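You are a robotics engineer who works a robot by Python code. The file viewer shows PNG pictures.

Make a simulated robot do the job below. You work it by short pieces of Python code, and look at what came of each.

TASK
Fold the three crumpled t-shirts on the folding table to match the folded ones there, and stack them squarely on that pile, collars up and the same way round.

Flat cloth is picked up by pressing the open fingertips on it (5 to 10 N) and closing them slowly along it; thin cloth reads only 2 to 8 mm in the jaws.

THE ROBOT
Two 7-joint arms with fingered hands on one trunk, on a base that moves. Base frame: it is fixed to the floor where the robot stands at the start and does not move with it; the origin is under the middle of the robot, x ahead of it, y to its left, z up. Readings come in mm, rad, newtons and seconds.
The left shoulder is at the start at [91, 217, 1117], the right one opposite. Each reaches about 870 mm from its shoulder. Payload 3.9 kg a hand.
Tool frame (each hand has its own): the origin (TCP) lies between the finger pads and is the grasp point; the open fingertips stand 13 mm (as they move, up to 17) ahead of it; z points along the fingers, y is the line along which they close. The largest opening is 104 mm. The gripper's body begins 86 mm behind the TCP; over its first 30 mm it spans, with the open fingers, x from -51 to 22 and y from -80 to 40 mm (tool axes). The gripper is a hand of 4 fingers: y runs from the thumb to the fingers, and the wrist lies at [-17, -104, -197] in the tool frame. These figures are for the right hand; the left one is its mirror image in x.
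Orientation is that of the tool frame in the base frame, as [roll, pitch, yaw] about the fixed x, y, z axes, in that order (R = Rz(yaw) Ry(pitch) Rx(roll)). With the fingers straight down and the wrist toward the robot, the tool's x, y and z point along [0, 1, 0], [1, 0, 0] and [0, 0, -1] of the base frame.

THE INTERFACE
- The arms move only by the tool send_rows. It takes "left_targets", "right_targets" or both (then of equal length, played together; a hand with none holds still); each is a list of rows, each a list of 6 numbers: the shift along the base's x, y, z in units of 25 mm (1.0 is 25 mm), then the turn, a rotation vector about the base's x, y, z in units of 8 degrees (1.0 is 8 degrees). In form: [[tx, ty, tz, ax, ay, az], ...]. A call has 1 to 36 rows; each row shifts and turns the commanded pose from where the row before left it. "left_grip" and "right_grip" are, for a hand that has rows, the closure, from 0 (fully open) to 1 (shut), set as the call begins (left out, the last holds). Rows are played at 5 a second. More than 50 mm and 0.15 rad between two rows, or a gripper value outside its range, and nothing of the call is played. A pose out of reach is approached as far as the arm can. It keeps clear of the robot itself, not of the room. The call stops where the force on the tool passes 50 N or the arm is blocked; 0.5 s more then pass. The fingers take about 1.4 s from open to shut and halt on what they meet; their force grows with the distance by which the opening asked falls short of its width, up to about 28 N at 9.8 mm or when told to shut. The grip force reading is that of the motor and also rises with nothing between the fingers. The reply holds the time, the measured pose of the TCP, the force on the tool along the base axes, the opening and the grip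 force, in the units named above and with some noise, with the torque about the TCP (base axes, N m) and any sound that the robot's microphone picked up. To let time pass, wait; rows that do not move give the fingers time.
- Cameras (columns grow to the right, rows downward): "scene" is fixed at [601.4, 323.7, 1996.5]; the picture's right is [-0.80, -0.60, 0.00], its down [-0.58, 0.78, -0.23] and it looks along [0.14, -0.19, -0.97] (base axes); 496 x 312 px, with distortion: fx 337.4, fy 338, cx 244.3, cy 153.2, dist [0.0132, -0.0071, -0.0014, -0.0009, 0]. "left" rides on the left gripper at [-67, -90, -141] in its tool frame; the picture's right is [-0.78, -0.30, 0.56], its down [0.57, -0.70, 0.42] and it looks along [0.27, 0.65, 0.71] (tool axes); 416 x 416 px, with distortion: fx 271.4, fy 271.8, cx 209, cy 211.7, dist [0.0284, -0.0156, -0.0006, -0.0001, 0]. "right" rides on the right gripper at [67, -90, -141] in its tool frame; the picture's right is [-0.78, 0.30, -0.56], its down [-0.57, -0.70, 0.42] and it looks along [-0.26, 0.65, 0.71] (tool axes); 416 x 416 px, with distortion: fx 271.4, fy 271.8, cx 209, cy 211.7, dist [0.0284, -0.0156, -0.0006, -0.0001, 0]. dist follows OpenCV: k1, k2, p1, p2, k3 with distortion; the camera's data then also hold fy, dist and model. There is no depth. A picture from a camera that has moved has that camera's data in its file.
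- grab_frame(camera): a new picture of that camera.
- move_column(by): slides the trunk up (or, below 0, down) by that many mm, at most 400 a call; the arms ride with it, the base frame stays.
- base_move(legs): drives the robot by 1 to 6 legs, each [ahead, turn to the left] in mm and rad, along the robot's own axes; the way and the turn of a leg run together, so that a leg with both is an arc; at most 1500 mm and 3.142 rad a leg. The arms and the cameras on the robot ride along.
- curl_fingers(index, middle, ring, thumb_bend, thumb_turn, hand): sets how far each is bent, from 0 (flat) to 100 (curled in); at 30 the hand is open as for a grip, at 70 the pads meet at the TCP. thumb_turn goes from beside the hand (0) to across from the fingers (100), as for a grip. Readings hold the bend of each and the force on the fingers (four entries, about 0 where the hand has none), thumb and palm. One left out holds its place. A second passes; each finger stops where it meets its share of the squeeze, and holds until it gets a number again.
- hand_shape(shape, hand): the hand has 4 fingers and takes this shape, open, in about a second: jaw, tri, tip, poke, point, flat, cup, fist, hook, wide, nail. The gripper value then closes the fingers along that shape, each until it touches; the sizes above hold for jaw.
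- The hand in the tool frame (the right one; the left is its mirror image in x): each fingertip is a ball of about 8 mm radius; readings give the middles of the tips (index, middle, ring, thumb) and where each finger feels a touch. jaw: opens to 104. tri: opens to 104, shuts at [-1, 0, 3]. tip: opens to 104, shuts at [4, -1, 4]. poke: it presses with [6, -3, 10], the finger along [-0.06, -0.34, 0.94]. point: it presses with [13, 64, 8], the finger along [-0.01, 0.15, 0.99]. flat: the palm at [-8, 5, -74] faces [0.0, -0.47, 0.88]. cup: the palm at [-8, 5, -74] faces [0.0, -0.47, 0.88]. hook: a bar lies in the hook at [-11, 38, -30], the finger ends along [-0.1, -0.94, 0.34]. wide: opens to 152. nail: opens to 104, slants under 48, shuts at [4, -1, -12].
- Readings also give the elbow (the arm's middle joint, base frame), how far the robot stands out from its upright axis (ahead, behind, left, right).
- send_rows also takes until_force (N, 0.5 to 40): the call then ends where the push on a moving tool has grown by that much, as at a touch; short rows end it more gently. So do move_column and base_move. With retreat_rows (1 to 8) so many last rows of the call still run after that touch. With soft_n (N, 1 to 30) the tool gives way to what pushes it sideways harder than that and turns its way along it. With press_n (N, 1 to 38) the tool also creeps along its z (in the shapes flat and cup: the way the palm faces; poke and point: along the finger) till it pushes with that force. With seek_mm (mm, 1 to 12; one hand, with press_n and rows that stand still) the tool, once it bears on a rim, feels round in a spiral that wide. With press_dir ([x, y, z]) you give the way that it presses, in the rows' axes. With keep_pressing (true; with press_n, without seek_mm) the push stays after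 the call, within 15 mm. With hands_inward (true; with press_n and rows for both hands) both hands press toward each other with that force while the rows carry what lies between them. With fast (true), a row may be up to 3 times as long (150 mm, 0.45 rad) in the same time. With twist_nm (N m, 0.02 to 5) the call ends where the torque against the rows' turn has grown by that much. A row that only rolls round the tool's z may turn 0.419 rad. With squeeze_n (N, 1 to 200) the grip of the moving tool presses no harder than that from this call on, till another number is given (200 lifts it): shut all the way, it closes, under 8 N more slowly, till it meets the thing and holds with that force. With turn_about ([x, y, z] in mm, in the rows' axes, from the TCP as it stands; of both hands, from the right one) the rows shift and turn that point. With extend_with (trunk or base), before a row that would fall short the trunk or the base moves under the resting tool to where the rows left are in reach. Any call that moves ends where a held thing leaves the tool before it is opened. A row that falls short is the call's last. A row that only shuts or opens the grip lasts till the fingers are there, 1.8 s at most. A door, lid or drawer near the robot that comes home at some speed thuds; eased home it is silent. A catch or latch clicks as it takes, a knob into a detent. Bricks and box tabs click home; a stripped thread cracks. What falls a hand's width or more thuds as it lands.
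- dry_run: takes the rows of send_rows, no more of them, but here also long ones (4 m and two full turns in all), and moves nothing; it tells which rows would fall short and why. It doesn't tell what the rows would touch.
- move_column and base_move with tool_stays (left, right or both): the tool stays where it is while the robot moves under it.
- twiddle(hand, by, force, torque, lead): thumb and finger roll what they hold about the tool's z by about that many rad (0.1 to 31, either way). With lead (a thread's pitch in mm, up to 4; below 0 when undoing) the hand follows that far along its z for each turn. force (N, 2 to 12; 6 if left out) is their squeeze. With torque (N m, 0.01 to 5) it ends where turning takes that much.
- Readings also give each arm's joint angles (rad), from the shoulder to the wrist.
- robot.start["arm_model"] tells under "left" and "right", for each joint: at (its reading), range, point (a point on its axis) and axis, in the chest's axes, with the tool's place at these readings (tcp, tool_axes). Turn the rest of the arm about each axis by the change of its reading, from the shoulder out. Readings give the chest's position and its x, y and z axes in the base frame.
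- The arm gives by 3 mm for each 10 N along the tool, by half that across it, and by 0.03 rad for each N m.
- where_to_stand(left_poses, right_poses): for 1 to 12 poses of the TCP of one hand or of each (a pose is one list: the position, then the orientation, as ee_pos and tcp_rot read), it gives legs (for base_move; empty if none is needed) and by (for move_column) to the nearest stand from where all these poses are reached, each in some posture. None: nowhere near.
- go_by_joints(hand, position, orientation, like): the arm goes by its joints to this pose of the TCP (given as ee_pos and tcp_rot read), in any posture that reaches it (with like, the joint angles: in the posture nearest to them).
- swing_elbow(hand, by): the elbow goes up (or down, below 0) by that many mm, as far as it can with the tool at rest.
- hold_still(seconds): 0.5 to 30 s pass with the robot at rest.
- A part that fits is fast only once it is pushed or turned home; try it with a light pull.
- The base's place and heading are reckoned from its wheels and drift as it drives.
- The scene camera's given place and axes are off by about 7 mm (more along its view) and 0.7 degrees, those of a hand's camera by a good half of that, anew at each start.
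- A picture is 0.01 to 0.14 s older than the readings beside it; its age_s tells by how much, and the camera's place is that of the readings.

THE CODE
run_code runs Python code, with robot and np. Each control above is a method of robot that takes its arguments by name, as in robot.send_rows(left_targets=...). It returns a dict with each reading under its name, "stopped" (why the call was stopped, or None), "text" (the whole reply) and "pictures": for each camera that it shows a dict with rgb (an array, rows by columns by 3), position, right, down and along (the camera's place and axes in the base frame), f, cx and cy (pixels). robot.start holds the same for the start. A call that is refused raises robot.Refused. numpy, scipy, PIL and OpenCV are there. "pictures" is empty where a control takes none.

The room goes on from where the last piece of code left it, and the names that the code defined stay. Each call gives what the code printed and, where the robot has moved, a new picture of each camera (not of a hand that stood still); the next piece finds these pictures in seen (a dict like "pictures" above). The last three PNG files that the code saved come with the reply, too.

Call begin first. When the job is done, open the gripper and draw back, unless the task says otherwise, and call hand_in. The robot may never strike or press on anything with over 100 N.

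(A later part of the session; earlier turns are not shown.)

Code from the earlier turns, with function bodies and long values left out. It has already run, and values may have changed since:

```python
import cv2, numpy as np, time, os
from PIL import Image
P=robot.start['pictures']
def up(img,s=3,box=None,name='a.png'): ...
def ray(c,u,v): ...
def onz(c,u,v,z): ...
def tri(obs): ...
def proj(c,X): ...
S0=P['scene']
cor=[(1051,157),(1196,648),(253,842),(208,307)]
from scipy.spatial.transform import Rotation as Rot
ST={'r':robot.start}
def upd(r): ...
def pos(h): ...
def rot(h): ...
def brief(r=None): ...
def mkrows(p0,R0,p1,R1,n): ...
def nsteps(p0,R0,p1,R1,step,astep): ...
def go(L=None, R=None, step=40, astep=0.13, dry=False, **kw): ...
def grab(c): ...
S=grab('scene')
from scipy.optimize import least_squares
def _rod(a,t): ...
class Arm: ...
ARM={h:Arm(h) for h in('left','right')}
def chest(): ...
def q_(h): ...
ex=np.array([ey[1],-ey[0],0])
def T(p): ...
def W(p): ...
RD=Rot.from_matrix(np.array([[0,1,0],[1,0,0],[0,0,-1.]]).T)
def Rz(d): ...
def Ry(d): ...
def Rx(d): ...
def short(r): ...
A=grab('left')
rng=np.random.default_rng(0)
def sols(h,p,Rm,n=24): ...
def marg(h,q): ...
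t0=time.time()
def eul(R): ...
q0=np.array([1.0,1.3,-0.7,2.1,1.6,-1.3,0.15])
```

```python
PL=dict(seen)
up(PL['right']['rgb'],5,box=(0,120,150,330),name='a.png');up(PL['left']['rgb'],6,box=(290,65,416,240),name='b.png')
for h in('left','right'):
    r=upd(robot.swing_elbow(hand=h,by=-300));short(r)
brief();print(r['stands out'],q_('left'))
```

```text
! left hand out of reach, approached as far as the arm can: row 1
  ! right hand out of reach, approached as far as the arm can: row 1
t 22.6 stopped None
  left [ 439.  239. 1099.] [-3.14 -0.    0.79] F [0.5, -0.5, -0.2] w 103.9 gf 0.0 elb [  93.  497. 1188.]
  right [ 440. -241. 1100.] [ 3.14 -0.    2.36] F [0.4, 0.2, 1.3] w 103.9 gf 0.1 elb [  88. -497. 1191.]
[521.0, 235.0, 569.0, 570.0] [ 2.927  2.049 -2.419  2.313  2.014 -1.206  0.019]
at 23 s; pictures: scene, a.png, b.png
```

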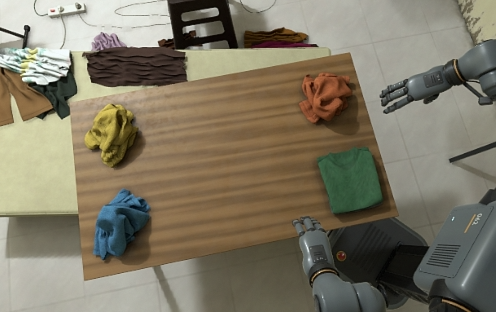

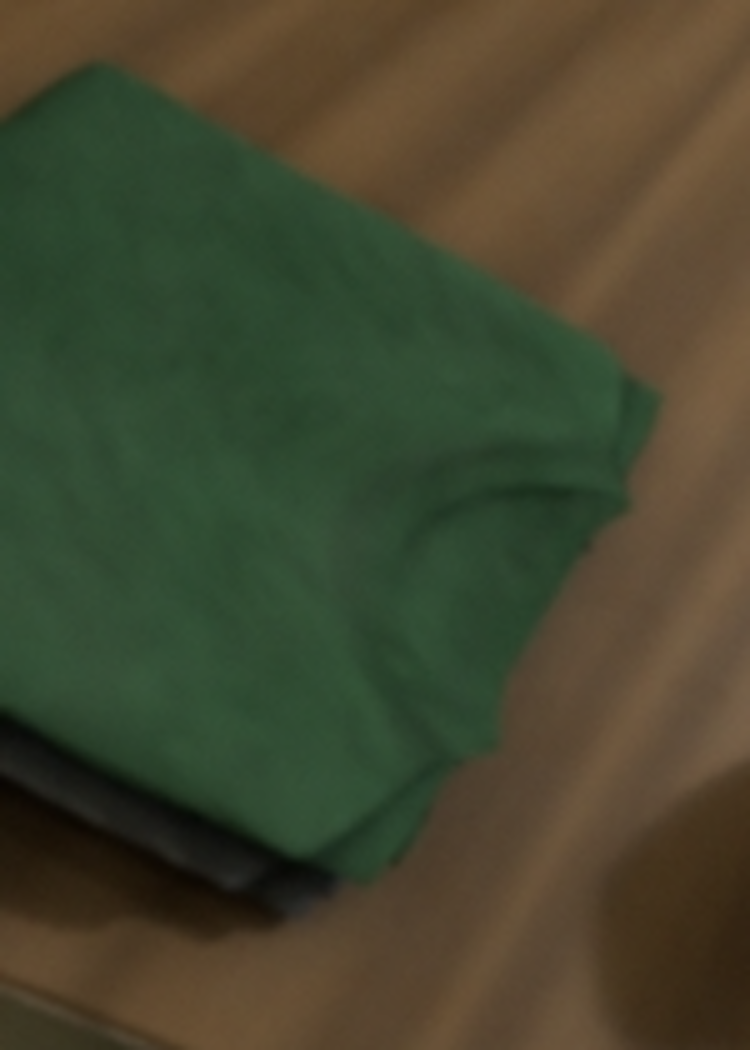

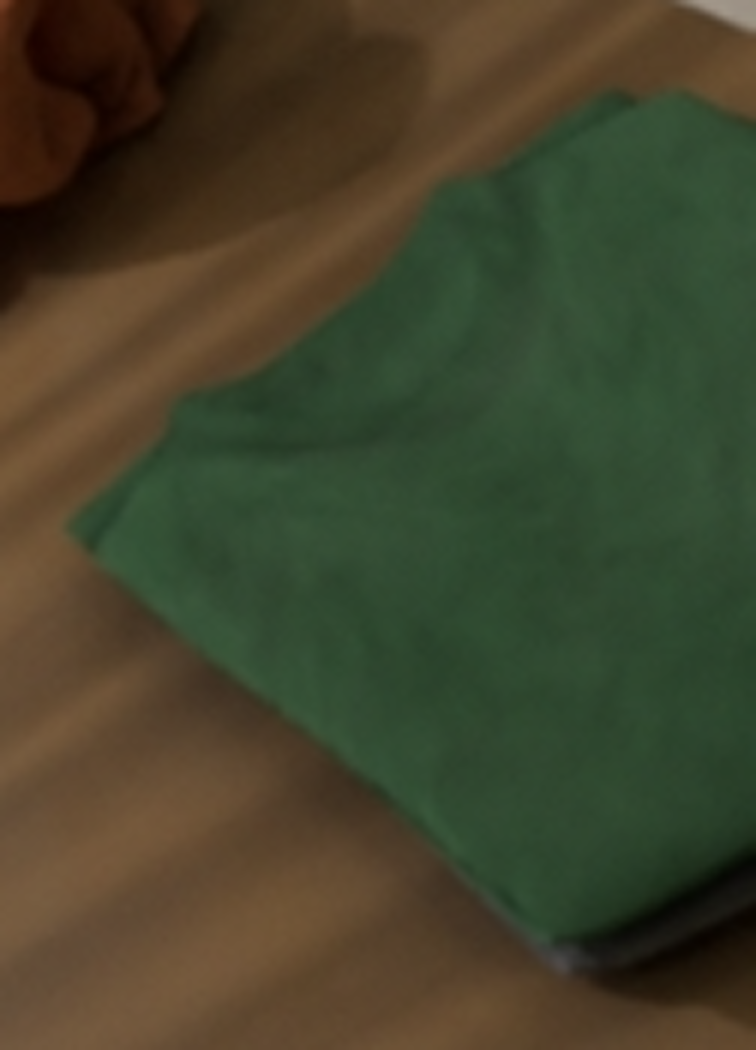

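```python
def px(u,v,s,box): return ((u+.5)/s-.5+box[0],(v+.5)/s-.5+box[1])
bR=(0,120);bL=(290,65);bS=(290,125)
pts={'nearL':((345,708),(100,62),(548,940)),'farL':((215,268),(662,398),(66,528)),'collarL':((320,222),(630,505),(178,398)),'collarR':((515,180),(497,748),(440,183)),'farR':((622,180),(372,882),(618,90))}
for k,(a,b,c_) in pts.items():
    p,e=tri([(S,*px(*a,8,bS)),(PL['right'],*px(*b,5,bR)),(PL['left'],*px(*c_,6,bL))]);print(k,T(p).round(),np.round(e,1),T(tri([(PL['right'],*px(*b,5,bR)),(PL['left'],*px(*c_,6,bL))])[0]).round())
print('nearR',T(onz(S,*px(742,603,8,bS),810)).round(),T(onz(S,*px(345,708,8,bS),810)).round())
a=ARM['left'];c,Rc=chest()
for z in (1100,1000):
  for q1 in (0.4,0.8):
    q,e=a.ik(Rc.T@(np.array([440,200,z])-c),Rc.T@(Rz(-45)*RD).as_matrix(),[q1,0.7,-0.1,2.2,1.5,-1.7,0.1],w=0.0);print(q.round(2),e,a.fk(q,True)[2][3].round())
```

```text
nearL [  54. -325.  810.] [4.  1.  3.6] [  54. -328.  813.]
farL [ 256. -318.  806.] [4.  0.4 4.1] [ 255. -321.  810.]
collarL [ 265. -368.  812.] [4.2 0.6 4.4] [ 264. -371.  816.]
collarR [ 268. -463.  810.] [5.9 0.5 5.5] [ 267. -466.  815.]
farR [ 258. -511.  807.] [5.7 0.2 5.9] [ 256. -514.  811.]
nearR [  65. -503.  810.] [  54. -321.  810.]
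[ 0.69  0.95  0.18  2.34  1.58 -1.91  0.33] 0.18524611675950994 [250. 439. -93.]
[ 0.69  0.93  0.18  2.34  1.57 -1.92  0.33] 0.014572974321860041 [252. 437. -95.]
[ 0.35  0.89  0.13  2.47  1.37 -1.74  0.19] 0.002488822596091119 [ 187.  443. -153.]
[ 0.35  0.89  0.13  2.47  1.36 -1.74  0.19] 0.018091570567553353 [ 187.  443. -154.]
at 23 s; pictures: none, as the robot has not moved
```

```python
for h,s in(('right',-1),('left',1)):
    p=np.array([460,s*190,1060.]);R=Rz(-s*45)*RD
    c,Rc=chest();q,e=ARM[h].ik(Rc.T@(p-c),Rc.T@R.as_matrix(),[0.5,0.9,0.1,2.3,1.5,-1.7,0.2]);print(h,q.round(2),e)
    r=upd(robot.go_by_joints(hand=h,position=list(map(float,p)),orientation=eul(R),like=list(map(float,q))));short(r);print(q_(h))
print(r['stands out'])
r=upd(robot.base_move(legs=[[-190,0]]));print(r['text'][:300]);print(r['robot x, y, heading'])
```

```text
right [ 0.6   0.97  0.08  2.34  1.49 -1.77  0.28] 0.02960013784820214
[ 0.637  1.545 -0.073  2.334  1.824 -1.293  0.241]
left [ 0.63  0.98  0.08  2.34  1.5  -1.78  0.29] 0.04377762533959204
[ 0.654  1.552 -0.089  2.327  1.833 -1.292  0.241]
[542.0, 235.0, 569.0, 569.0]
t: 33.2
left_ee_pos: [271.3, 187.7, 1058.4]
left_tcp_rot: [-3.137, -0.001, 0.775]
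left_ft_force: [0.7, 0.2, 0.6]
left_moment: [0.02, 0.01, 0.0]
left_width: 103.9
left_finger_force: 0.0
left_shape: jaw
left_bend: [30.0, 30.0, 30.0, 30.0, 98.0]
left_finger forces: [0.0, 0.0, 0.0, 0.0, 0.1, 0.0]
left_f
[-191.2, 1.9, -0.005]
at 33 s; pictures: scene, right, left
```

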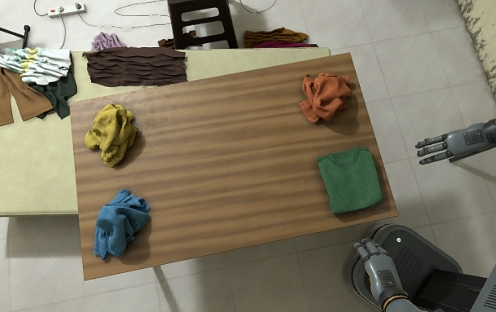

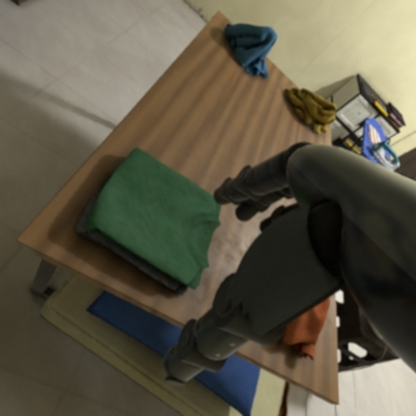

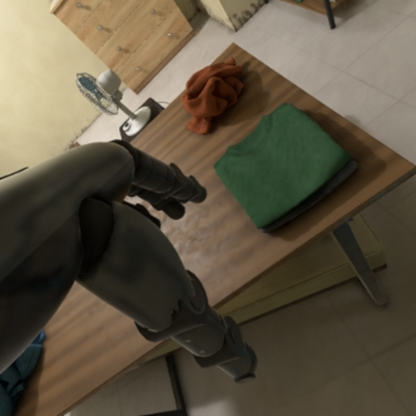

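```python
def base(): 
    x,y,hd=ST['r']['robot x, y, heading'];return np.array([x,y,0.]),hd
b,hd=base()
r=go(L=(pos('left')+[0,60,0],Rz(60)*RD));short(r)
A=grab('left');up(A['rgb'],2,name='a.png')
r=upd(robot.base_move(legs=[[0,0.83]]));short(r);print(r['robot x, y, heading'],r['stands out'])
```

```text
[-192.0, 2.4, 0.824] [541.0, 243.0, 531.0, 570.0]
at 39 s; pictures: scene, right, left, a.png
```

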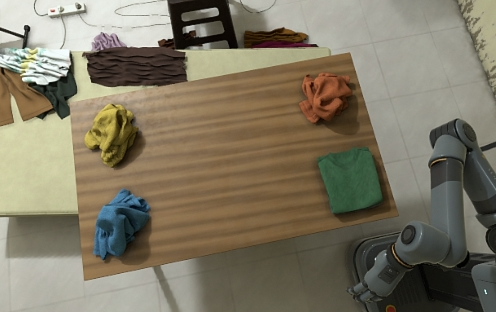

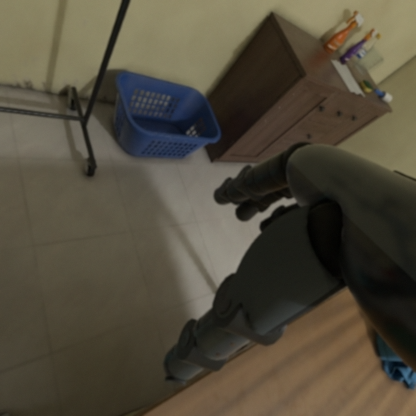

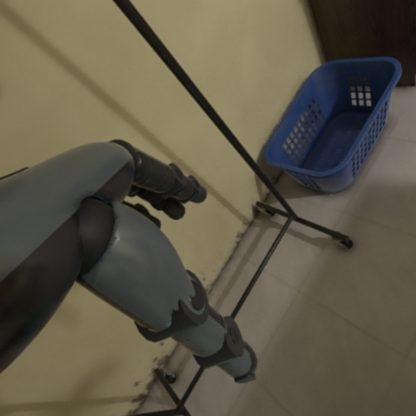

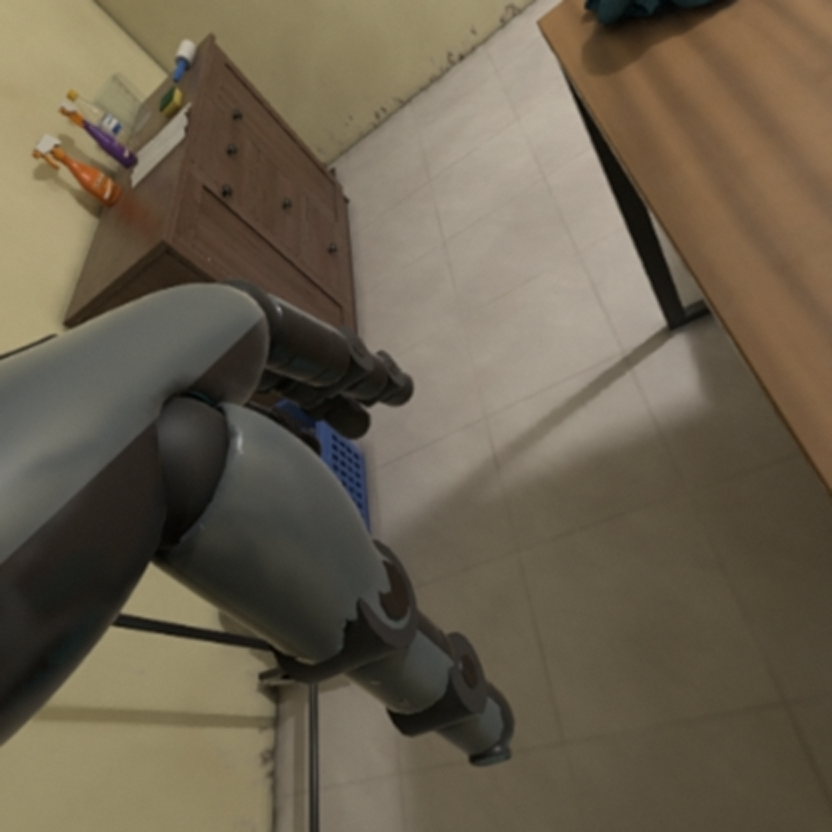

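```python
b,hd=base();print(T(b))
r=go(L=(b+Rz(np.degrees(hd)).apply([460,190,1060]),Rz(np.degrees(hd)-45)*RD));short(r)
r=upd(robot.base_move(legs=[[-T(b)[1],0]]));short(r);b,hd=base();print(T(b),hd)
HT=np.arctan2(ex[1],ex[0])
r=upd(robot.base_move(legs=[[0,float(HT-hd)]]));short(r);b,hd=base();print(T(b),hd,HT)
r=upd(robot.base_move(legs=[[float(-270-T(b)[0]),0]]));short(r);b,hd=base();print(T(b),hd,HT)
```

```text
[-331.15445245 -776.80754318    0.        ]
[-327.29795961    2.30116391    0.        ] 0.834
[-327.54036442   -2.50104807    0.        ] -0.751 -0.7349632305159524
[-271.64166769   -0.3666385     0.        ] -0.754 -0.7349632305159524
at 53 s; pictures: scene, right, left
```

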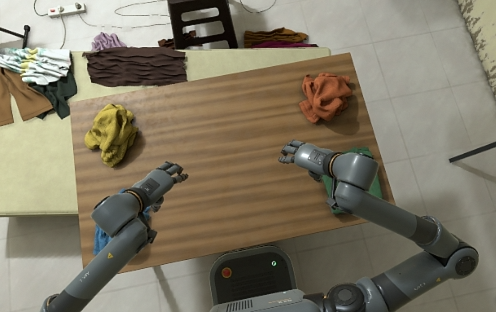

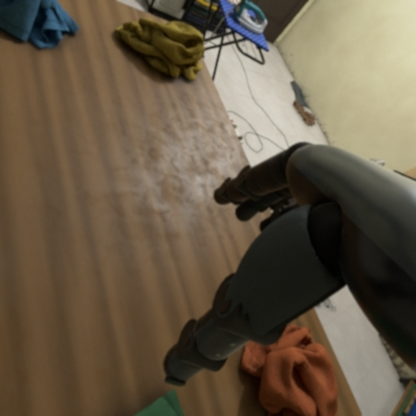

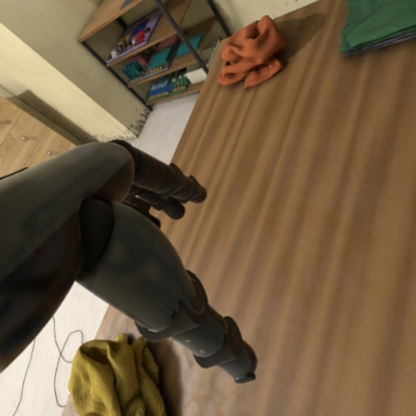

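```python
RT=Rot.from_euler('z',HT)
SG={'left':1,'right':-1}
def ori(yaw=0,pitch=0,roll=0):
    # table frame: pitch>0 tips the fingers away from the wrist side (toward tool y), yaw about z
    return Rz(yaw)*Ry(-pitch)*Rx(roll)*RD
def tp(h): return T(pos(h))
def tr(h): return RT.inv()*rot(h)
def cv(t):
    if t is None: return None
    if len(t)==3: t=(t,None)
    return (None if t[0] is None else W(t[0]),None if t[1] is None else RT*t[1])
def mv(L=None,R=None,**kw):
    r=go(L=cv(L),R=cv(R),**kw)
    if not kw.get('dry'): short(r)
    return r
def mvh(h,t,**kw): return mv(**{('L' if h=='left' else 'R'):t},**kw)
def st():
    r=ST['r']
    for h in('left','right'):
        print(' ',h,tp(h).round(),'F',RT.inv().apply(r[h+'_ft_force']).round(1),'w',r[h+'_width'],'gf',r[h+'_finger_force'],'q',q_(h).round(1))
def tips(h): return tp(h)+tr(h).apply(np.array(ST['r'][h+'_fingertips']))
t0=time.time()
mv(L=([250,130,830],ori(-45)),R=([250,-130,830],ori(45)));st()
for h in('left','right'):
    r=mvh(h,(tp(h)-[0,0,70],None),step=3,until_force=3);st();print(tips(h).round(1))
    r=upd(robot.hold_still(seconds=.5));st();print(tips(h).round(1))
    mvh(h,(tp(h)+[0,0,50],None))
print(time.time()-t0)
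```

```text
left [251. 133. 829.] F [-1.  -0.7 -0.1] w 103.9 gf 0.0 q [ 0.6  1.2 -0.8  2.2  1.1 -0.9  0.3]
  right [ 250. -131.  830.] F [-0.4 -0.3 -0.6] w 103.9 gf 0.0 q [ 0.6  1.1 -0.7  2.2  1.  -1.   0.3]
STOP stopped in row 16 (left hand): the force on the tool changed by as much as was asked; the commanded pose now lies on the row's line, as far along as the tool got
  ! stopped in row 16 (left hand): the force on the tool changed by as much as was asked; the commanded pose now lies on the row's line, as far along as the tool got
  left [251. 129. 790.] F [0.4 0.1 0.1] w 103.9 gf 0.0 q [ 0.6  1.2 -0.9  2.2  1.  -0.9  0.3]
  right [ 250. -131.  830.] F [-0.7 -0.3 -0.5] w 103.9 gf 0.0 q [ 0.6  1.1 -0.7  2.2  1.  -1.   0.3]
[[284.2  78.8 787.5]
 [301.9  94.6 786.4]
 [318.7 112.2 791. ]
 [208.9 171.7 789.6]]
  left [251. 129. 790.] F [ 1.  -0.2  1.7] w 103.9 gf 0.1 q [ 0.6  1.2 -0.9  2.2  1.  -0.9  0.3]
  right [ 250. -131.  830.] F [ 0.2 -0.6 -0.1] w 103.9 gf 0.0 q [ 0.6  1.1 -0.7  2.2  1.  -1.   0.3]
[[284.2  78.8 787.4]
 [301.9  94.6 786.3]
 [318.7 112.2 790.9]
 [208.9 171.7 789.8]]
STOP stopped in row 15 (right hand): the force on the tool changed by as much as was asked; the commanded pose now lies on the row's line, as far along as the tool got
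  ! stopped in row 15 (right hand): the force on the tool changed by as much as was asked; the commanded pose now lies on the row's line, as far along as the tool got
  left [251. 129. 840.] F [ 0.2  0.3 -0.6] w 103.9 gf 0.0 q [ 0.6  1.3 -0.8  2.2  1.1 -0.9  0.4]
  right [ 250. -131.  794.] F [ 0.5 -0.7 -0.4] w 103.9 gf 0.1 q [ 0.5  1.1 -0.8  2.2  1.  -1.   0.3]
[[ 282.9  -81.   790.4]
 [ 300.8  -95.6  789.2]
 [ 317.2 -112.6  792.9]
 [ 208.2 -172.9  792.3]]
  left [251. 129. 840.] F [1.2 0.2 0.3] w 103.9 gf 0.1 q [ 0.6  1.3 -0.8  2.2  1.1 -0.9  0.4]
  right [ 250. -131.  794.] F [-0.3  0.4  0.6] w 103.9 gf 0.0 q [ 0.5  1.1 -0.8  2.2  1.  -1.   0.3]
[[ 283.   -81.   790.5]
 [ 300.9  -95.7  789.3]
 [ 317.2 -112.7  793. ]
 [ 208.2 -172.9  792.4]]
12.330486297607422
at 65 s; pictures: scene, right, left
```

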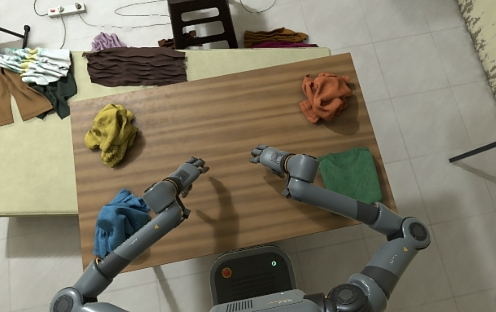

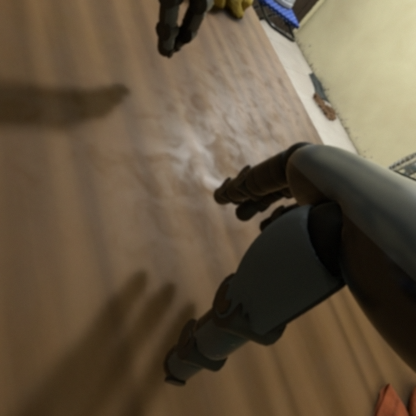

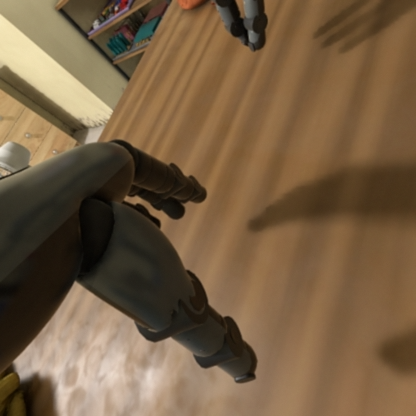

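```python
Z6=[0.]*6
mv(L=([250,130,794],None),R=([250,-130,796],None),step=15)
r=upd(robot.send_rows(left_targets=[Z6]*10,right_targets=[Z6]*10,press_n=5));st();print(tips('left').round(1),tips('right').round(1))
mv(L=([250,130,860],None),R=([250,-130,860],None))
for h in('left','right'): upd(robot.hand_shape(shape='point',hand=h))
print(ST['r']['left_fingertips'],ST['r']['right_fingertips'])
CAL=[]
def tipgo(h,p,R):
    return (np.array(p)-R.apply(ST['r'][h+'_fingertips'][0]),R)
for pl,pr in [([150,150,830],[150,-150,830]),([400,180,830],[400,-180,830]),([540,100,830],[540,-100,830]),([400,150,1050],[400,-150,1050])]:
    y=60 if pl[0]<200 else 30
    mv(L=tipgo('left',pl,ori(-y,25)),R=tipgo('right',pr,ori(y,25)))
    upd(robot.hold_still(seconds=.5))
    CAL.append(dict(S=grab('scene'),L=grab('left'),R=grab('right'),tl=tips('left')[0],tr=tips('right')[0]));print(CAL[-1]['tl'].round(),CAL[-1]['tr'].round())
tiles=[]
for c in CAL:
    row=[]
    for k in('tl','tr'):
        u,v=proj(c['S'],W(c[k]));u0,v0=int(round(u))-15,int(round(v))-15
        im=cv2.resize(c['S']['rgb'][v0:v0+31,u0:u0+31],None,fx=10,fy=10,interpolation=cv2.INTER_CUBIC)
        cv2.circle(im,(int((u-u0+.5)*10),int((v-v0+.5)*10)),22,(255,0,0),1);row.append(im)
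    tiles.append(np.vstack(row))
Image.fromarray(np.hstack(tiles)).save('a.png')
```

```text
left [249. 130. 792.] F [-0.1  1.7  4. ] w 103.9 gf 0.0 q [ 0.6  1.2 -0.9  2.2  1.  -0.9  0.3]
  right [ 252. -130.  791.] F [-1.8 -1.   6.8] w 104.1 gf 0.0 q [ 0.5  1.1 -0.8  2.1  0.9 -1.   0.3]
[[282.3  79.9 789.6]
 [300.   95.7 788.6]
 [316.6 113.5 793.4]
 [206.7 172.7 790.5]] [[ 284.6  -79.6  788.9]
 [ 301.7  -94.9  787.7]
 [ 318.8 -111.2  791.6]
 [ 209.8 -171.6  789.2]]
[[-13.0, 63.2, 0.6], [10.6, -6.7, -56.7], [29.9, -9.5, -61.3], [-19.0, 30.4, -26.7]] [[13.0, 64.8, 0.3], [-10.5, -7.0, -50.0], [-30.3, -10.8, -58.0], [19.7, 33.2, -28.3]]
[153. 149. 830.] [ 147. -151.  831.]
[398. 182. 831.] [ 399. -179.  828.]
[539.  98. 830.] [ 542. -103.  830.]
  ! left hand out of reach, approached as far as the arm can: row 6 (row 6: joint 3, 5 at its end (1 is at the shoulder); short by 11.0 mm and 0.0 rad)
[ 423.  141. 1009.] [ 417. -142. 1020.]
at 84 s; pictures: scene, right, left, a.png
```

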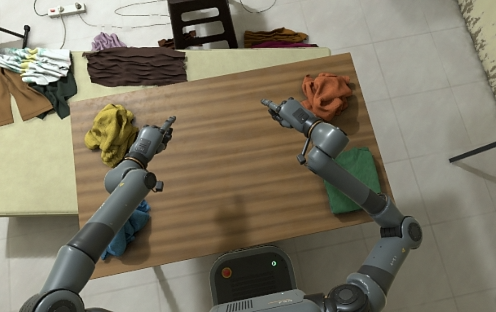

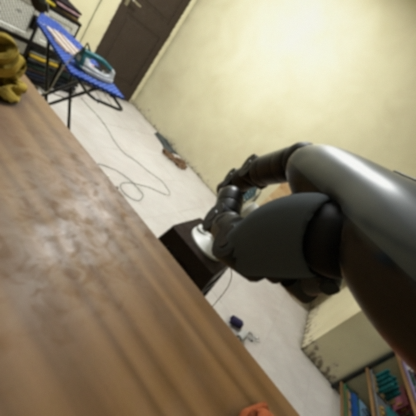

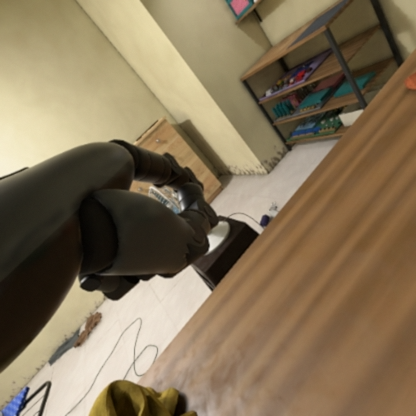

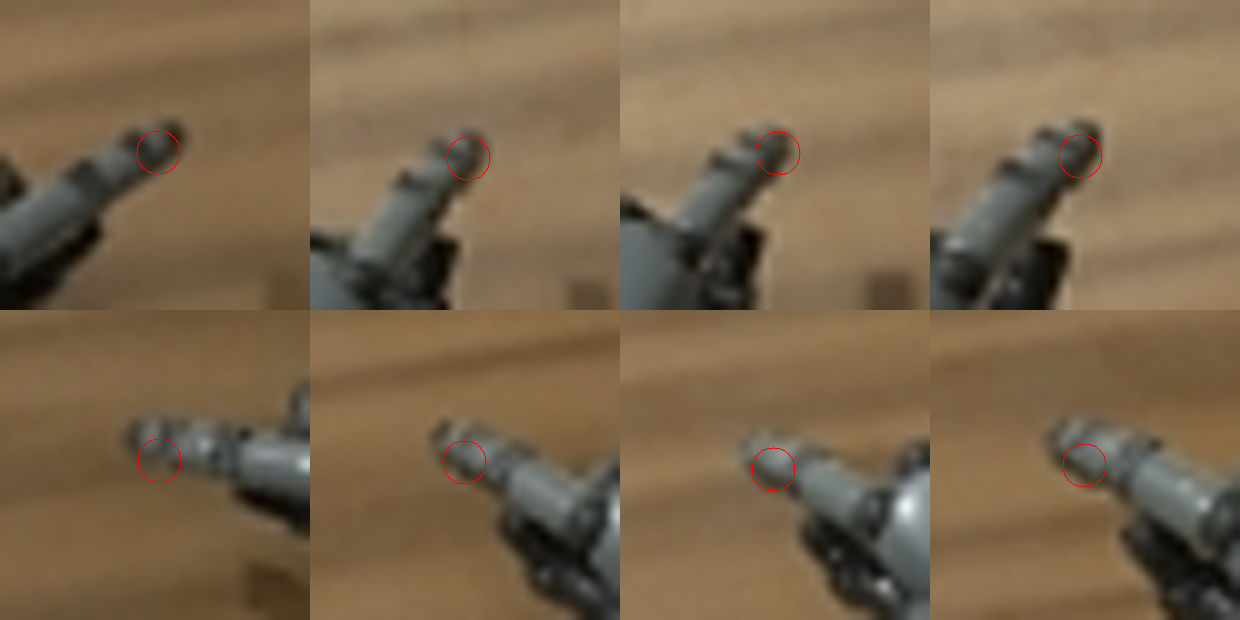

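```python
ZT=780.
off={'tl':[(.5,-.9),(-.5,-.6),(-.8,-.3),(-.3,-1.3)],'tr':[(-.9,-1.9),(-.9,-1.8),(-.8,-1.6),(-1.1,-2.2)]}
X=[];U=[]
for i,c in enumerate(CAL):
    for k in off: X.append(W(c[k]));U.append(proj(c['S'],W(c[k]))+off[k][i])
X=np.array(X);U=np.array(U)
def adj(c,x,local=False):
    d=dict(c);M=np.array([c['right'],c['down'],c['along']]).T
    M2=M@Rot.from_rotvec(x[3:]).as_matrix()
    d['position']=np.array(c['position'])+M@x[:3];d['right'],d['down'],d['along']=M2.T;d['cal']=True;return d
f=lambda x:np.r_[(proj(adj(S0,x),X)-U).ravel()/.4,x[:3]/12,x[3:]/0.02]
CX={'scene':least_squares(f,np.zeros(6),x_scale=[1,1,1,.001,.001,.001]).x,'left':np.zeros(6),'right':np.zeros(6)};print(CX['scene'],f(CX['scene']).round(1))
def cam(n): return adj(robot.grab_frame(camera=n)['pictures'][n],CX[n])
Sc=adj(S0,CX['scene'])
print(T(np.array([onz(Sc,u/3-.33,v/3-.33,ZT) for u,v in cor])).round())
def topimg(c,box=(-40,700,-600,600),s=1.0,z=ZT+4):
    x0,x1,y0,y1=box
    xs=x1-(np.arange(int((x1-x0)*s))+.5)/s;ys=y1-(np.arange(int((y1-y0)*s))+.5)/s
    G=np.stack(np.broadcast_arrays(xs[:,None],ys[None,:],z),-1).astype(float)
    uv=proj(c,W(G)).astype(np.float32)
    return cv2.remap(c['rgb'],uv[...,0],uv[...,1],cv2.INTER_CUBIC)
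def top(c,box=(-40,700,-600,600),s=1.0,z=ZT+4,name='top.png',g=100,gain=1.0,marks=()):
    im=topimg(c,box,s,z);x0,x1,y0,y1=box
    if gain!=1: im=np.clip(im.astype(float)*gain,0,255).astype(np.uint8)
    im=np.ascontiguousarray(im)
    for x in range(int(np.ceil(x0/g))*g,int(x1)+1,g):
        v=int((x1-x)*s);cv2.putText(im,str(x),(2,v+4),0,.42,(255,255,255),1,cv2.LINE_AA)
        for y in range(int(np.ceil(y0/g))*g,int(y1)+1,g):
            u=int((y1-y)*s);cv2.line(im,(u-3,v),(u+3,v),(255,255,255),1);cv2.line(im,(u,v-3),(u,v+3),(255,255,255),1)
    for y in range(int(np.ceil(y0/g))*g,int(y1)+1,g):
        cv2.putText(im,str(y),(int((y1-y)*s)-14,12),0,.42,(255,255,255),1,cv2.LINE_AA)
    for m in marks: cv2.circle(im,(int((y1-m[1])*s),int((x1-m[0])*s)),4,(255,0,255),1)
    if name: Image.fromarray(im).save(name)
    return im
top(adj(S,CX['scene']));st()
```

```text
[-4.46070167e-01  9.31021089e+00 -3.42519518e+00  3.27127966e-03
  1.77177644e-03  1.00078846e-02] [-0.8 -0.8  1.8 -0.4  0.3 -0.4  0.1  0.4 -0.1 -1.1 -0.7  1.  -0.7  0.5
  0.1  0.7 -0.   0.8 -0.3  0.2  0.1  0.5]
[[ 645. -562.  780.]
 [ -10. -553.  780.]
 [  -0.  558.  780.]
 [ 658.  555.  780.]]
  left [380. 181. 983.] F [ 0.4 -0.6 -0.9] w 0.0 gf 0.0 q [ 2.4  1.2 -2.6  2.   2.8  0.1 -0.5]
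  right [ 375. -182.  993.] F [-0.4 -0.1  0. ] w 0.0 gf 0.0 q [ 0.6  1.  -0.4  2.   1.  -0.9  0.3]
at 84 s; pictures: top.png
```

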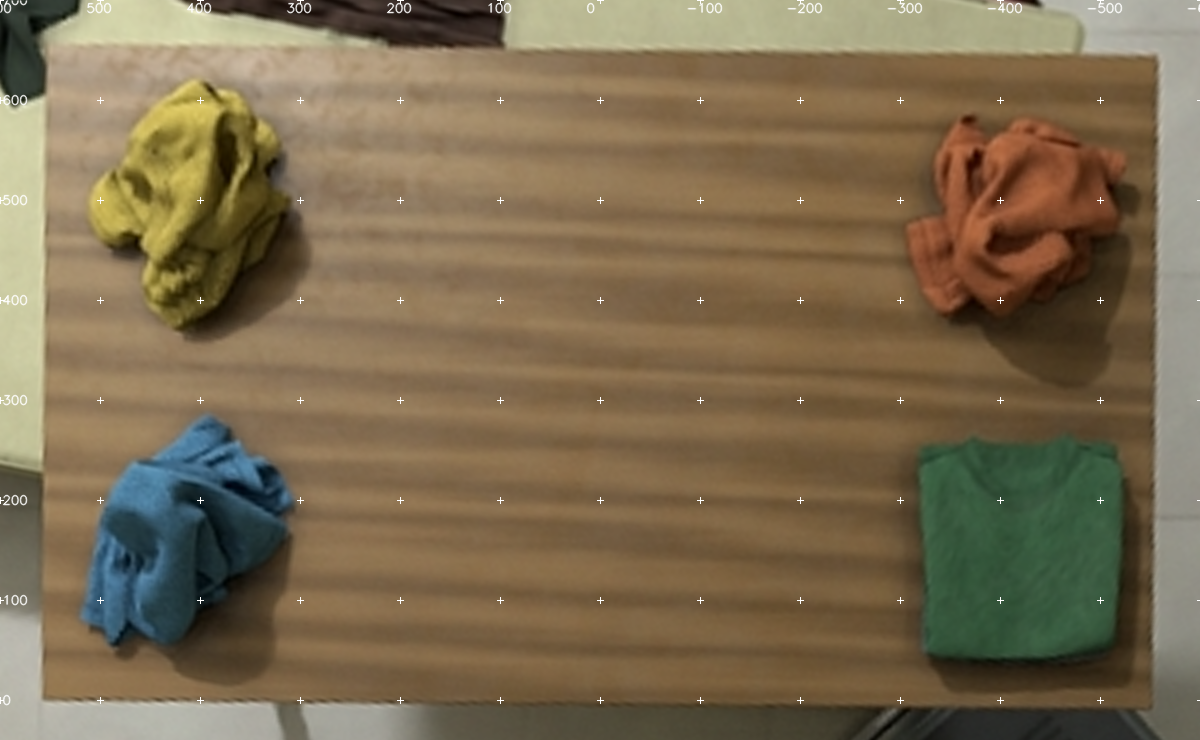

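```python
QN=np.array([0.6,0.95,-0.5,1.9,1.1,-1.0,0.3])
def ikT(h,p,R,q0=None,dz=0):
    c,Rc=chest();c=c+[0,0,dz];a=ARM[h];pc=Rc.T@(W(p)-c);Rm=Rc.T@(RT*R).as_matrix()
    q=np.array(QN if q0 is None else q0,float)
    for k in range(4):
        q,e=a.ik(pc,Rm,q,margin=.08,it=30)
        if k<3:
            pp,RR,pts,axs=a.fk(q,True);J=np.r_[np.cross(axs,pp-pts).T/300.,axs.T];n=np.linalg.svd(J)[2][-1]
            g=(QN-q)*np.array([1,1,1,0,.3,.3,.1]);q=q+n*np.clip(n@g,-.4,.4)
    return q,e
def jgo(h,p,R,q0=None):
    q,e=ikT(h,p,R,q0)
    if e>5: print('ik err',h,round(e),q.round(2))
    r=upd(robot.go_by_joints(hand=h,position=list(map(float,W(p))),orientation=eul(RT*R),like=list(map(float,q))));short(r);return r
CP={'right':np.array([67,-90,-141.]),'left':np.array([-67,-90,-141.])}
CM={}
for h in CP:
    c=P[h];Rt=Rot.from_euler('xyz',robot.start[h+'_tcp_rot']);CM[h]=Rt.inv().apply(np.array([c['right'],c['down'],c['along']])).T
def lookpose(h,tgt,cp,uv=None):
    uv=uv or ((120,170) if h=='right' else (296,170))
    d=CM[h]@np.array([(uv[0]-209)/271.4,(uv[1]-211.7)/271.8,1]);d/=np.linalg.norm(d)
    w=np.array(tgt,float)-cp;w/=np.linalg.norm(w)
    R0=Rot.align_vectors([w],[d])[0];best=None
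    for a in range(0,360,15):
        R=Rot.from_rotvec(w*np.radians(a))*R0;p=np.array(cp,float)-R.apply(CP[h])
        q,e=ikT(h,p,R);cost=e*.3+np.linalg.norm((q-QN)*[1,1,1,.3,.6,.6,.5])+3*max(0,.35-marg(h,q))
        if best is None or cost<best[0]: best=(cost,p,R,q,e)
    return best
for h in('left','right'): upd(robot.hand_shape(shape='jaw',hand=h))
for h,t,cp in(('right',[480,-410,820],[330,-330,1110]),('left',[170,420,820],[130,330,1130])):
    b=lookpose(h,t,cp);print(h,b[0],b[1].round(),b[2].apply([0,0,1]).round(2),b[2].apply([0,1,0]).round(2),b[3].round(2),b[4])
```

```text
right 0.5974629293020992 [ 368. -441.  974.] [-0.2  -0.15 -0.97] [ 0.94 -0.31 -0.15] [ 0.85  1.09 -0.46  1.54  0.85 -1.64  0.56] 0.2187949425622686
left 1.4223425649514598 [ 182.  444. 1000.] [-0.37  0.63 -0.69] [ 0.73 -0.26 -0.63] [ 0.43  1.64 -0.18  2.12  1.39 -1.81 -0.04] 0.010675981231776504
at 85 s; pictures: scene, right, left
```

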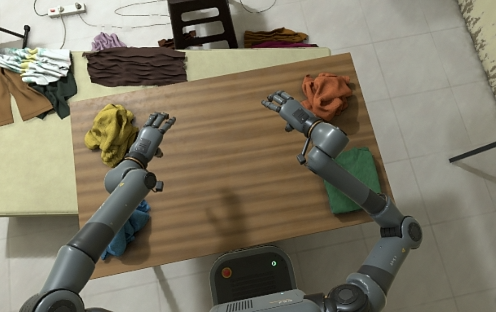

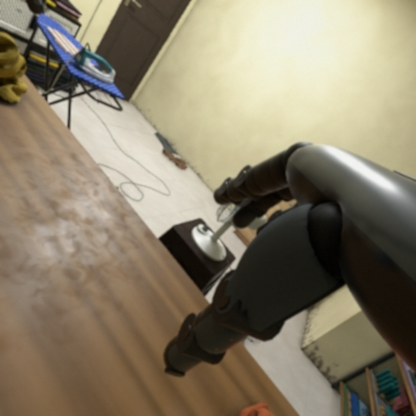

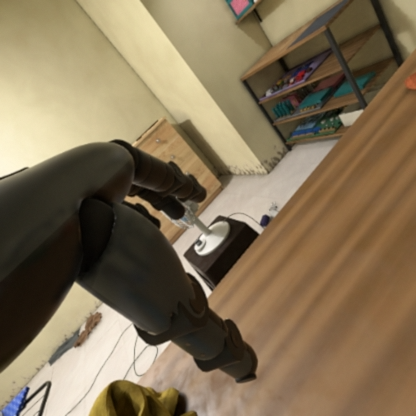

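```python
def view(c,tgt,half=180,n=640,name=None,gain=None,upv=None):
    o=np.array(c['position']);t=W(tgt);a=t-o;D=np.linalg.norm(a);a/=D
    u=upv if upv is not None else (ex if abs(a[2])>.8 else np.array([0,0,1.]))
    rgt=np.cross(a,u);rgt/=np.linalg.norm(rgt);dn=np.cross(a,rgt);f=n/2*D/half
    g=(np.arange(n)-(n-1)/2)/f
    Pw=o+500*(a+g[None,:,None]*rgt+g[:,None,None]*dn)
    uv=proj(c,Pw).astype(np.float32);im=cv2.remap(c['rgb'],uv[...,0],uv[...,1],cv2.INTER_CUBIC)
    if gain is None: gain=min(2.2,max(1,200/np.percentile(im.max(-1),95)))
    im=np.clip(im*float(gain),0,255).astype(np.uint8)
    if name: Image.fromarray(im).save(name)
    return dict(position=o,right=rgt,down=dn,along=a,f=f,fy=f,cx=(n-1)/2,cy=(n-1)/2,dist=np.zeros(5),rgb=im)
def look(h,tgt,cp,uv=None):
    b=lookpose(h,tgt,cp,uv);jgo(h,b[1],b[2],b[3]);return cam(h)
def hs(*ims,name='a.png'):
    ims=[i['rgb'] if isinstance(i,dict) else i for i in ims];H=max(i.shape[0] for i in ims)
    Image.fromarray(np.hstack([np.pad(i,((0,H-i.shape[0]),(0,0),(0,0))) for i in ims])).save(name)
cR=look('right',[480,-410,820],[330,-330,1110]);cL=look('left',[170,420,820],[130,280,1130])
hs(view(cL,[170,420,820],150),view(cR,[480,-410,820],150));st()
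```

```text
left [ 159.  418. 1017.] F [ 0.5 -0.7  0.4] w 94.7 gf 0.1 q [ 0.6  1.7 -0.3  2.2  1.4 -1.9  0.3]
  right [ 369. -441.  974.] F [-0.1  0.   0.5] w 104.0 gf 0.1 q [ 0.9  1.1 -0.5  1.5  0.9 -1.6  0.6]
at 96 s; pictures: scene, right, left, a.png
```

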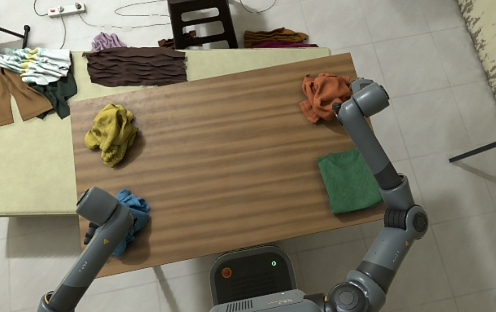

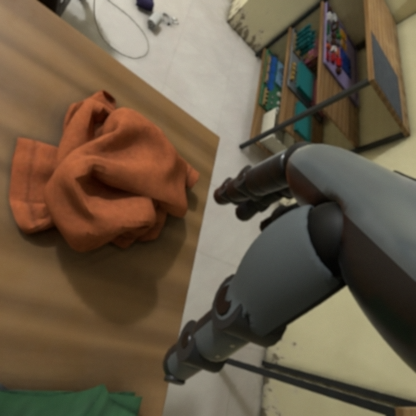

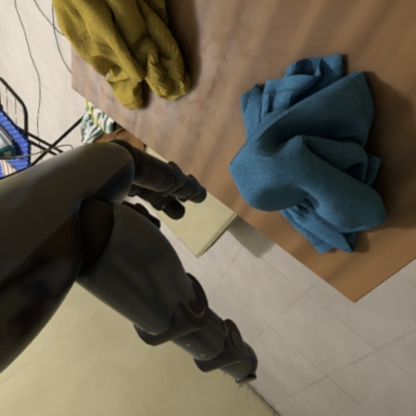

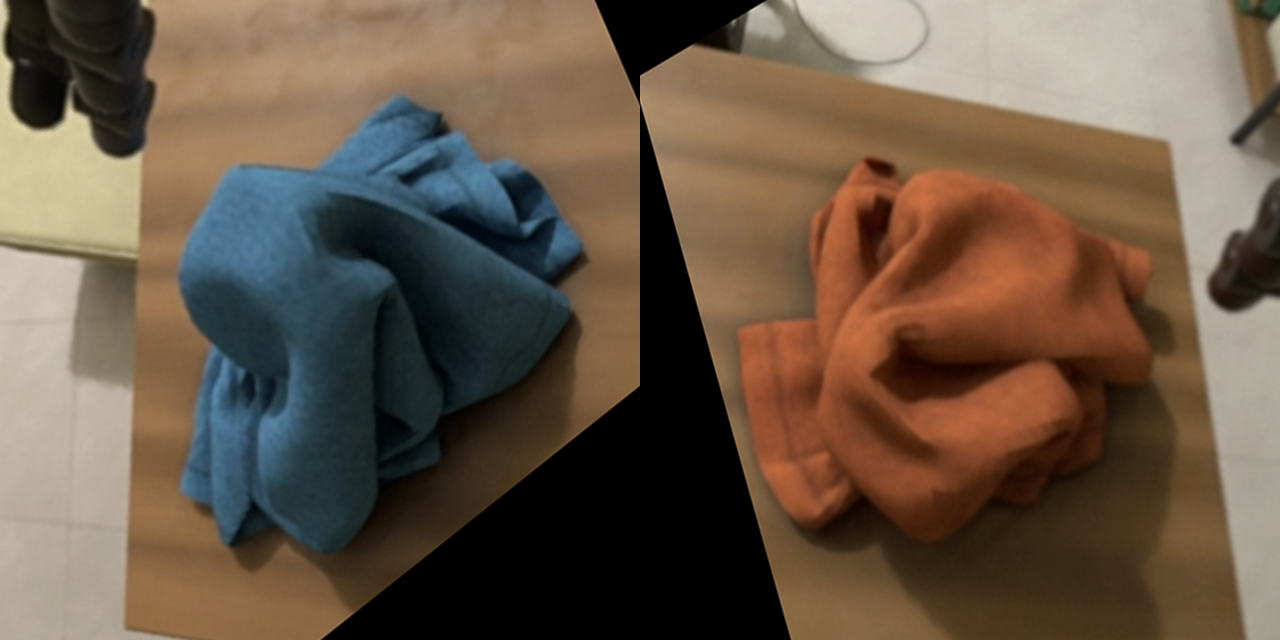

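```python
HOME={'left':([170,330,1000],ori(-60)),'right':([170,-330,1000],ori(60))}
jgo('left',*HOME['left']);jgo('right',[400,-250,950],ori(20))
def grip(h,g,n=1,**kw):
    hh=('left','right') if h=='both' else (h,)
    a={}
    for k in hh: a[k+'_targets']=[Z6]*n;a[k+'_grip']=float(g)
    r=upd(robot.send_rows(**a,**kw));short(r);return r
for sh in('tip','tri','jaw'):
    upd(robot.hand_shape(shape=sh,hand='right'))
    for g in (0,.3,.5,.7,.9,1):
        r=grip('right',g);print(sh,g,r['right_width'],r['right_finger_force'],np.round(r['right_fingertips']).astype(int).tolist())
grip('both',0);st()
```

```text
tip 0 103.8 0.0 [[12, 59, 3], [-12, -4, -45], [-30, -7, -52], [1, -60, 2]]
tip 0.3 74.0 4.0 [[11, 42, 5], [-10, -4, -46], [-30, -7, -54], [0, -43, 3]]
tip 0.5 46.4 0.1 [[10, 28, 4], [-11, -4, -46], [-31, -8, -55], [0, -32, 3]]
tip 0.7 27.8 0.1 [[8, 18, 3], [-11, -4, -47], [-31, -8, -55], [0, -21, 3]]
tip 0.9 9.6 0.1 [[8, 11, 4], [-11, -4, -45], [-30, -6, -54], [0, -14, 2]]
tip 1 0.1 28.0 [[8, 3, 5], [-10, -4, -48], [-30, -6, -54], [-1, -5, 3]]
tri 0 95.2 0.1 [[11, 56, 3], [-11, 60, 4], [-30, -7, -54], [0, -59, 1]]
tri 0.3 73.3 0.0 [[12, 44, 3], [-11, 45, 4], [-30, -7, -54], [0, -44, 2]]
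tri 0.5 51.1 0.0 [[10, 33, 4], [-11, 33, 4], [-30, -7, -54], [-1, -35, 3]]
tri 0.7 31.5 0.1 [[9, 24, 4], [-11, 23, 4], [-31, -7, -53], [0, -25, 3]]
tri 0.9 9.5 0.0 [[8, 12, 4], [-11, 13, 3], [-30, -7, -54], [0, -14, 3]]
tri 1 0.0 28.2 [[7, 6, 4], [-11, 4, 2], [-31, -7, -54], [0, -4, 2]]
jaw 0 103.7 0.1 [[12, 58, 4], [-11, 60, 4], [-36, 60, 1], [0, -60, 1]]
jaw 0.3 74.1 0.1 [[11, 43, 4], [-11, 44, 4], [-33, 44, 0], [0, -45, 3]]
jaw 0.5 52.0 0.1 [[10, 34, 3], [-11, 34, 4], [-32, 34, -1], [0, -34, 2]]
jaw 0.7 32.4 0.0 [[9, 23, 4], [-11, 22, 3], [-32, 24, 1], [0, -24, 2]]
jaw 0.9 9.9 0.0 [[8, 12, 4], [-11, 13, 4], [-30, 14, 1], [0, -14, 3]]
jaw 1 0.0 28.1 [[6, 5, 4], [-11, 6, 3], [-30, 5, 2], [0, -5, 2]]
  left [ 169.  331. 1000.] F [-0.6  0.4  0.7] w 94.7 gf 0.1 q [-0.2  1.4  0.6  2.1  2.  -1.4 -0.5]
  right [ 400. -250.  949.] F [ 0.3 -0.  -0.6] w 101.8 gf 0.0 q [ 0.8  0.9 -0.5  1.7  1.1 -1.3  0.3]
at 126 s; pictures: scene, right, left
```

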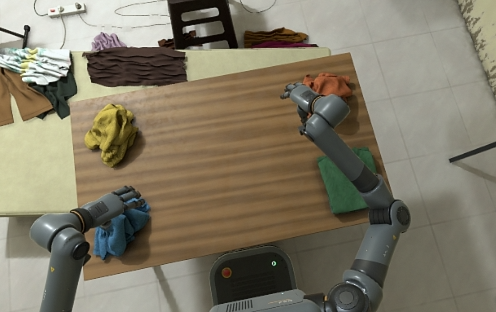

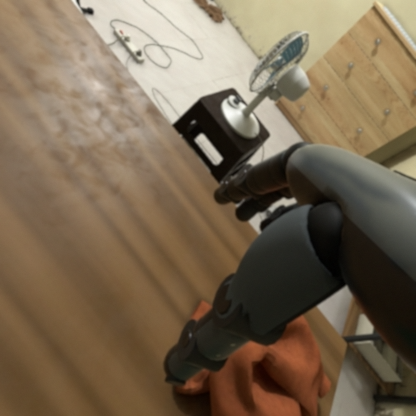

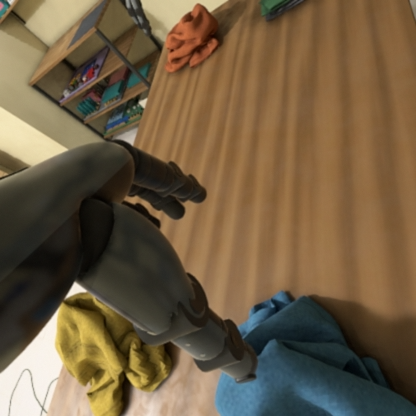

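```python
def shape(h,s):
    for k in (('left','right') if h=='both' else (h,)): upd(robot.hand_shape(shape=s,hand=k))
def both(d,f):  # dict hand->value to L/R kwargs
    return {('L' if h=='left' else 'R'):f(h,v) for h,v in d.items()}
def pinch(d,op=50,press=6,z0=ZT+32,zs=ZT+110,steps=3,approach=True):
    # d: hand -> (x,y,Rot)
    hh='both' if len(d)==2 else list(d)[0];g=1-op/104
    if approach:
        mv(**both(d,lambda h,v:([v[0],v[1],zs],v[2])),**{h+'_grip':g for h in d})
    mv(**both(d,lambda h,v:([v[0],v[1],z0],v[2])),step=20,**{h+'_grip':g for h in d})
    r=grip(hh,g,n=9,press_n=press);print('pressed',{h:tp(h).round().tolist() for h in d})
    for k in range(1,steps+1):
        r=grip(hh,g+(1-g)*k/steps,n=3,press_n=press)
    r=grip(hh,1,n=2)
    print('shut',{h:(tp(h).round().tolist(),r[h+'_width'],r[h+'_finger_force']) for h in d})
def rel(L=None,R=None,**kw):
    return mv(L=None if L is None else (tp('left')+L,None),R=None if R is None else (tp('right')+R,None),**kw)
shape('both','tri')
t0=time.time()
pinch({'right':(462,-324,ori(10))},op=44,zs=ZT+150)
c1=cam('right')
rel(R=[0,0,60],step=12);st();print(time.time()-t0)
hs(view(c1,[462,-324,790],100),view(cam('right'),tp('right'),100))
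```

```text
pressed {'right': [461.0, -323.0, 794.0]}
shut {'right': ([461.0, -322.0, 792.0], 2.6, 28.8)}
  left [ 169.  330. 1001.] F [-0.1  0.3  0.1] w 94.7 gf 0.1 q [-0.2  1.4  0.6  2.1  2.  -1.4 -0.5]
  right [ 460. -323.  848.] F [1.1 0.2 0.4] w 2.1 gf 28.2 q [ 0.8  0.8 -0.5  1.3  0.9 -1.1  0.2]
77.8508710861206
at 141 s; pictures: scene, right, a.png
```

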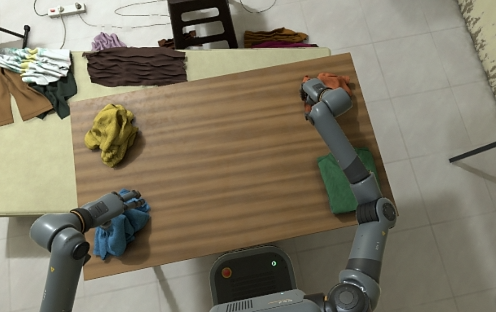

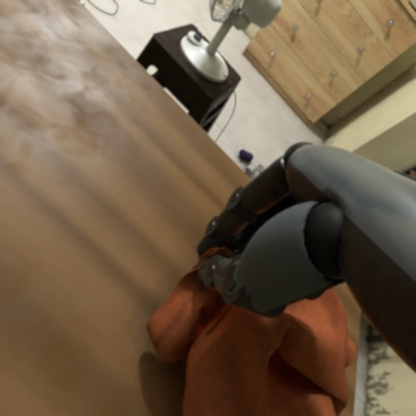

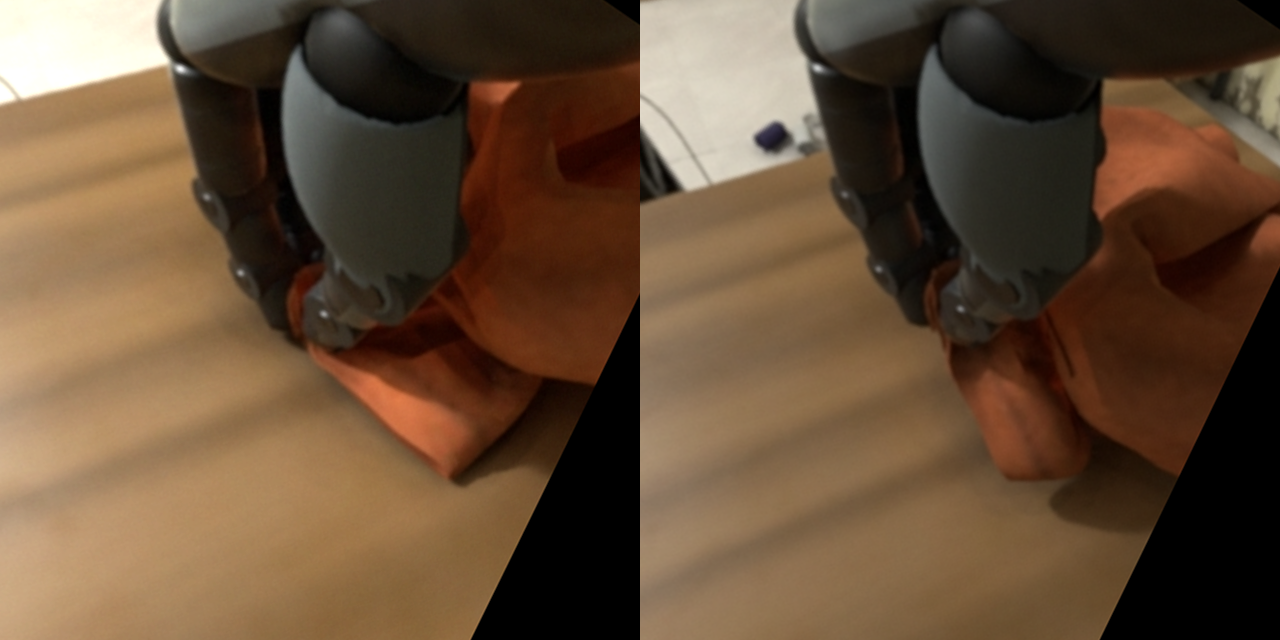

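```python
def col(by,**kw):
    r=upd(robot.move_column(by=float(by),**kw));short(r);return r
t0=time.time()
mv(R=([420,-200,1000],ori(30)),step=30)
col(330)
mv(R=([330,-40,1370],ori(45)),step=25);st()
cL=look('left',[330,-40,1100],[120,380,1180]);st()
hs(view(cL,[330,-40,1100],330,n=800));print(time.time()-t0)
```

```text
left [ 170.  331. 1330.] F [ 0.5 -0.1  0.1] w 94.7 gf 0.1 q [-0.2  1.4  0.6  2.1  2.  -1.4 -0.5]
  right [ 331.  -43. 1371.] F [-0.6  0.3  0. ] w 2.1 gf 27.7 q [ 1.1  0.7 -0.6  1.8  1.2 -1.5  0.3]
  left [ 216.  264. 1081.] F [ 0.2 -0.4  0. ] w 94.7 gf 0.0 q [-0.1  0.9 -0.   1.6  2.2 -1.  -0.6]
  right [ 331.  -43. 1371.] F [-0.3  0.1 -0.9] w 2.1 gf 27.7 q [ 1.1  0.7 -0.6  1.8  1.2 -1.5  0.3]
100.8111822605133
at 155 s; pictures: scene, right, left, a.png
```

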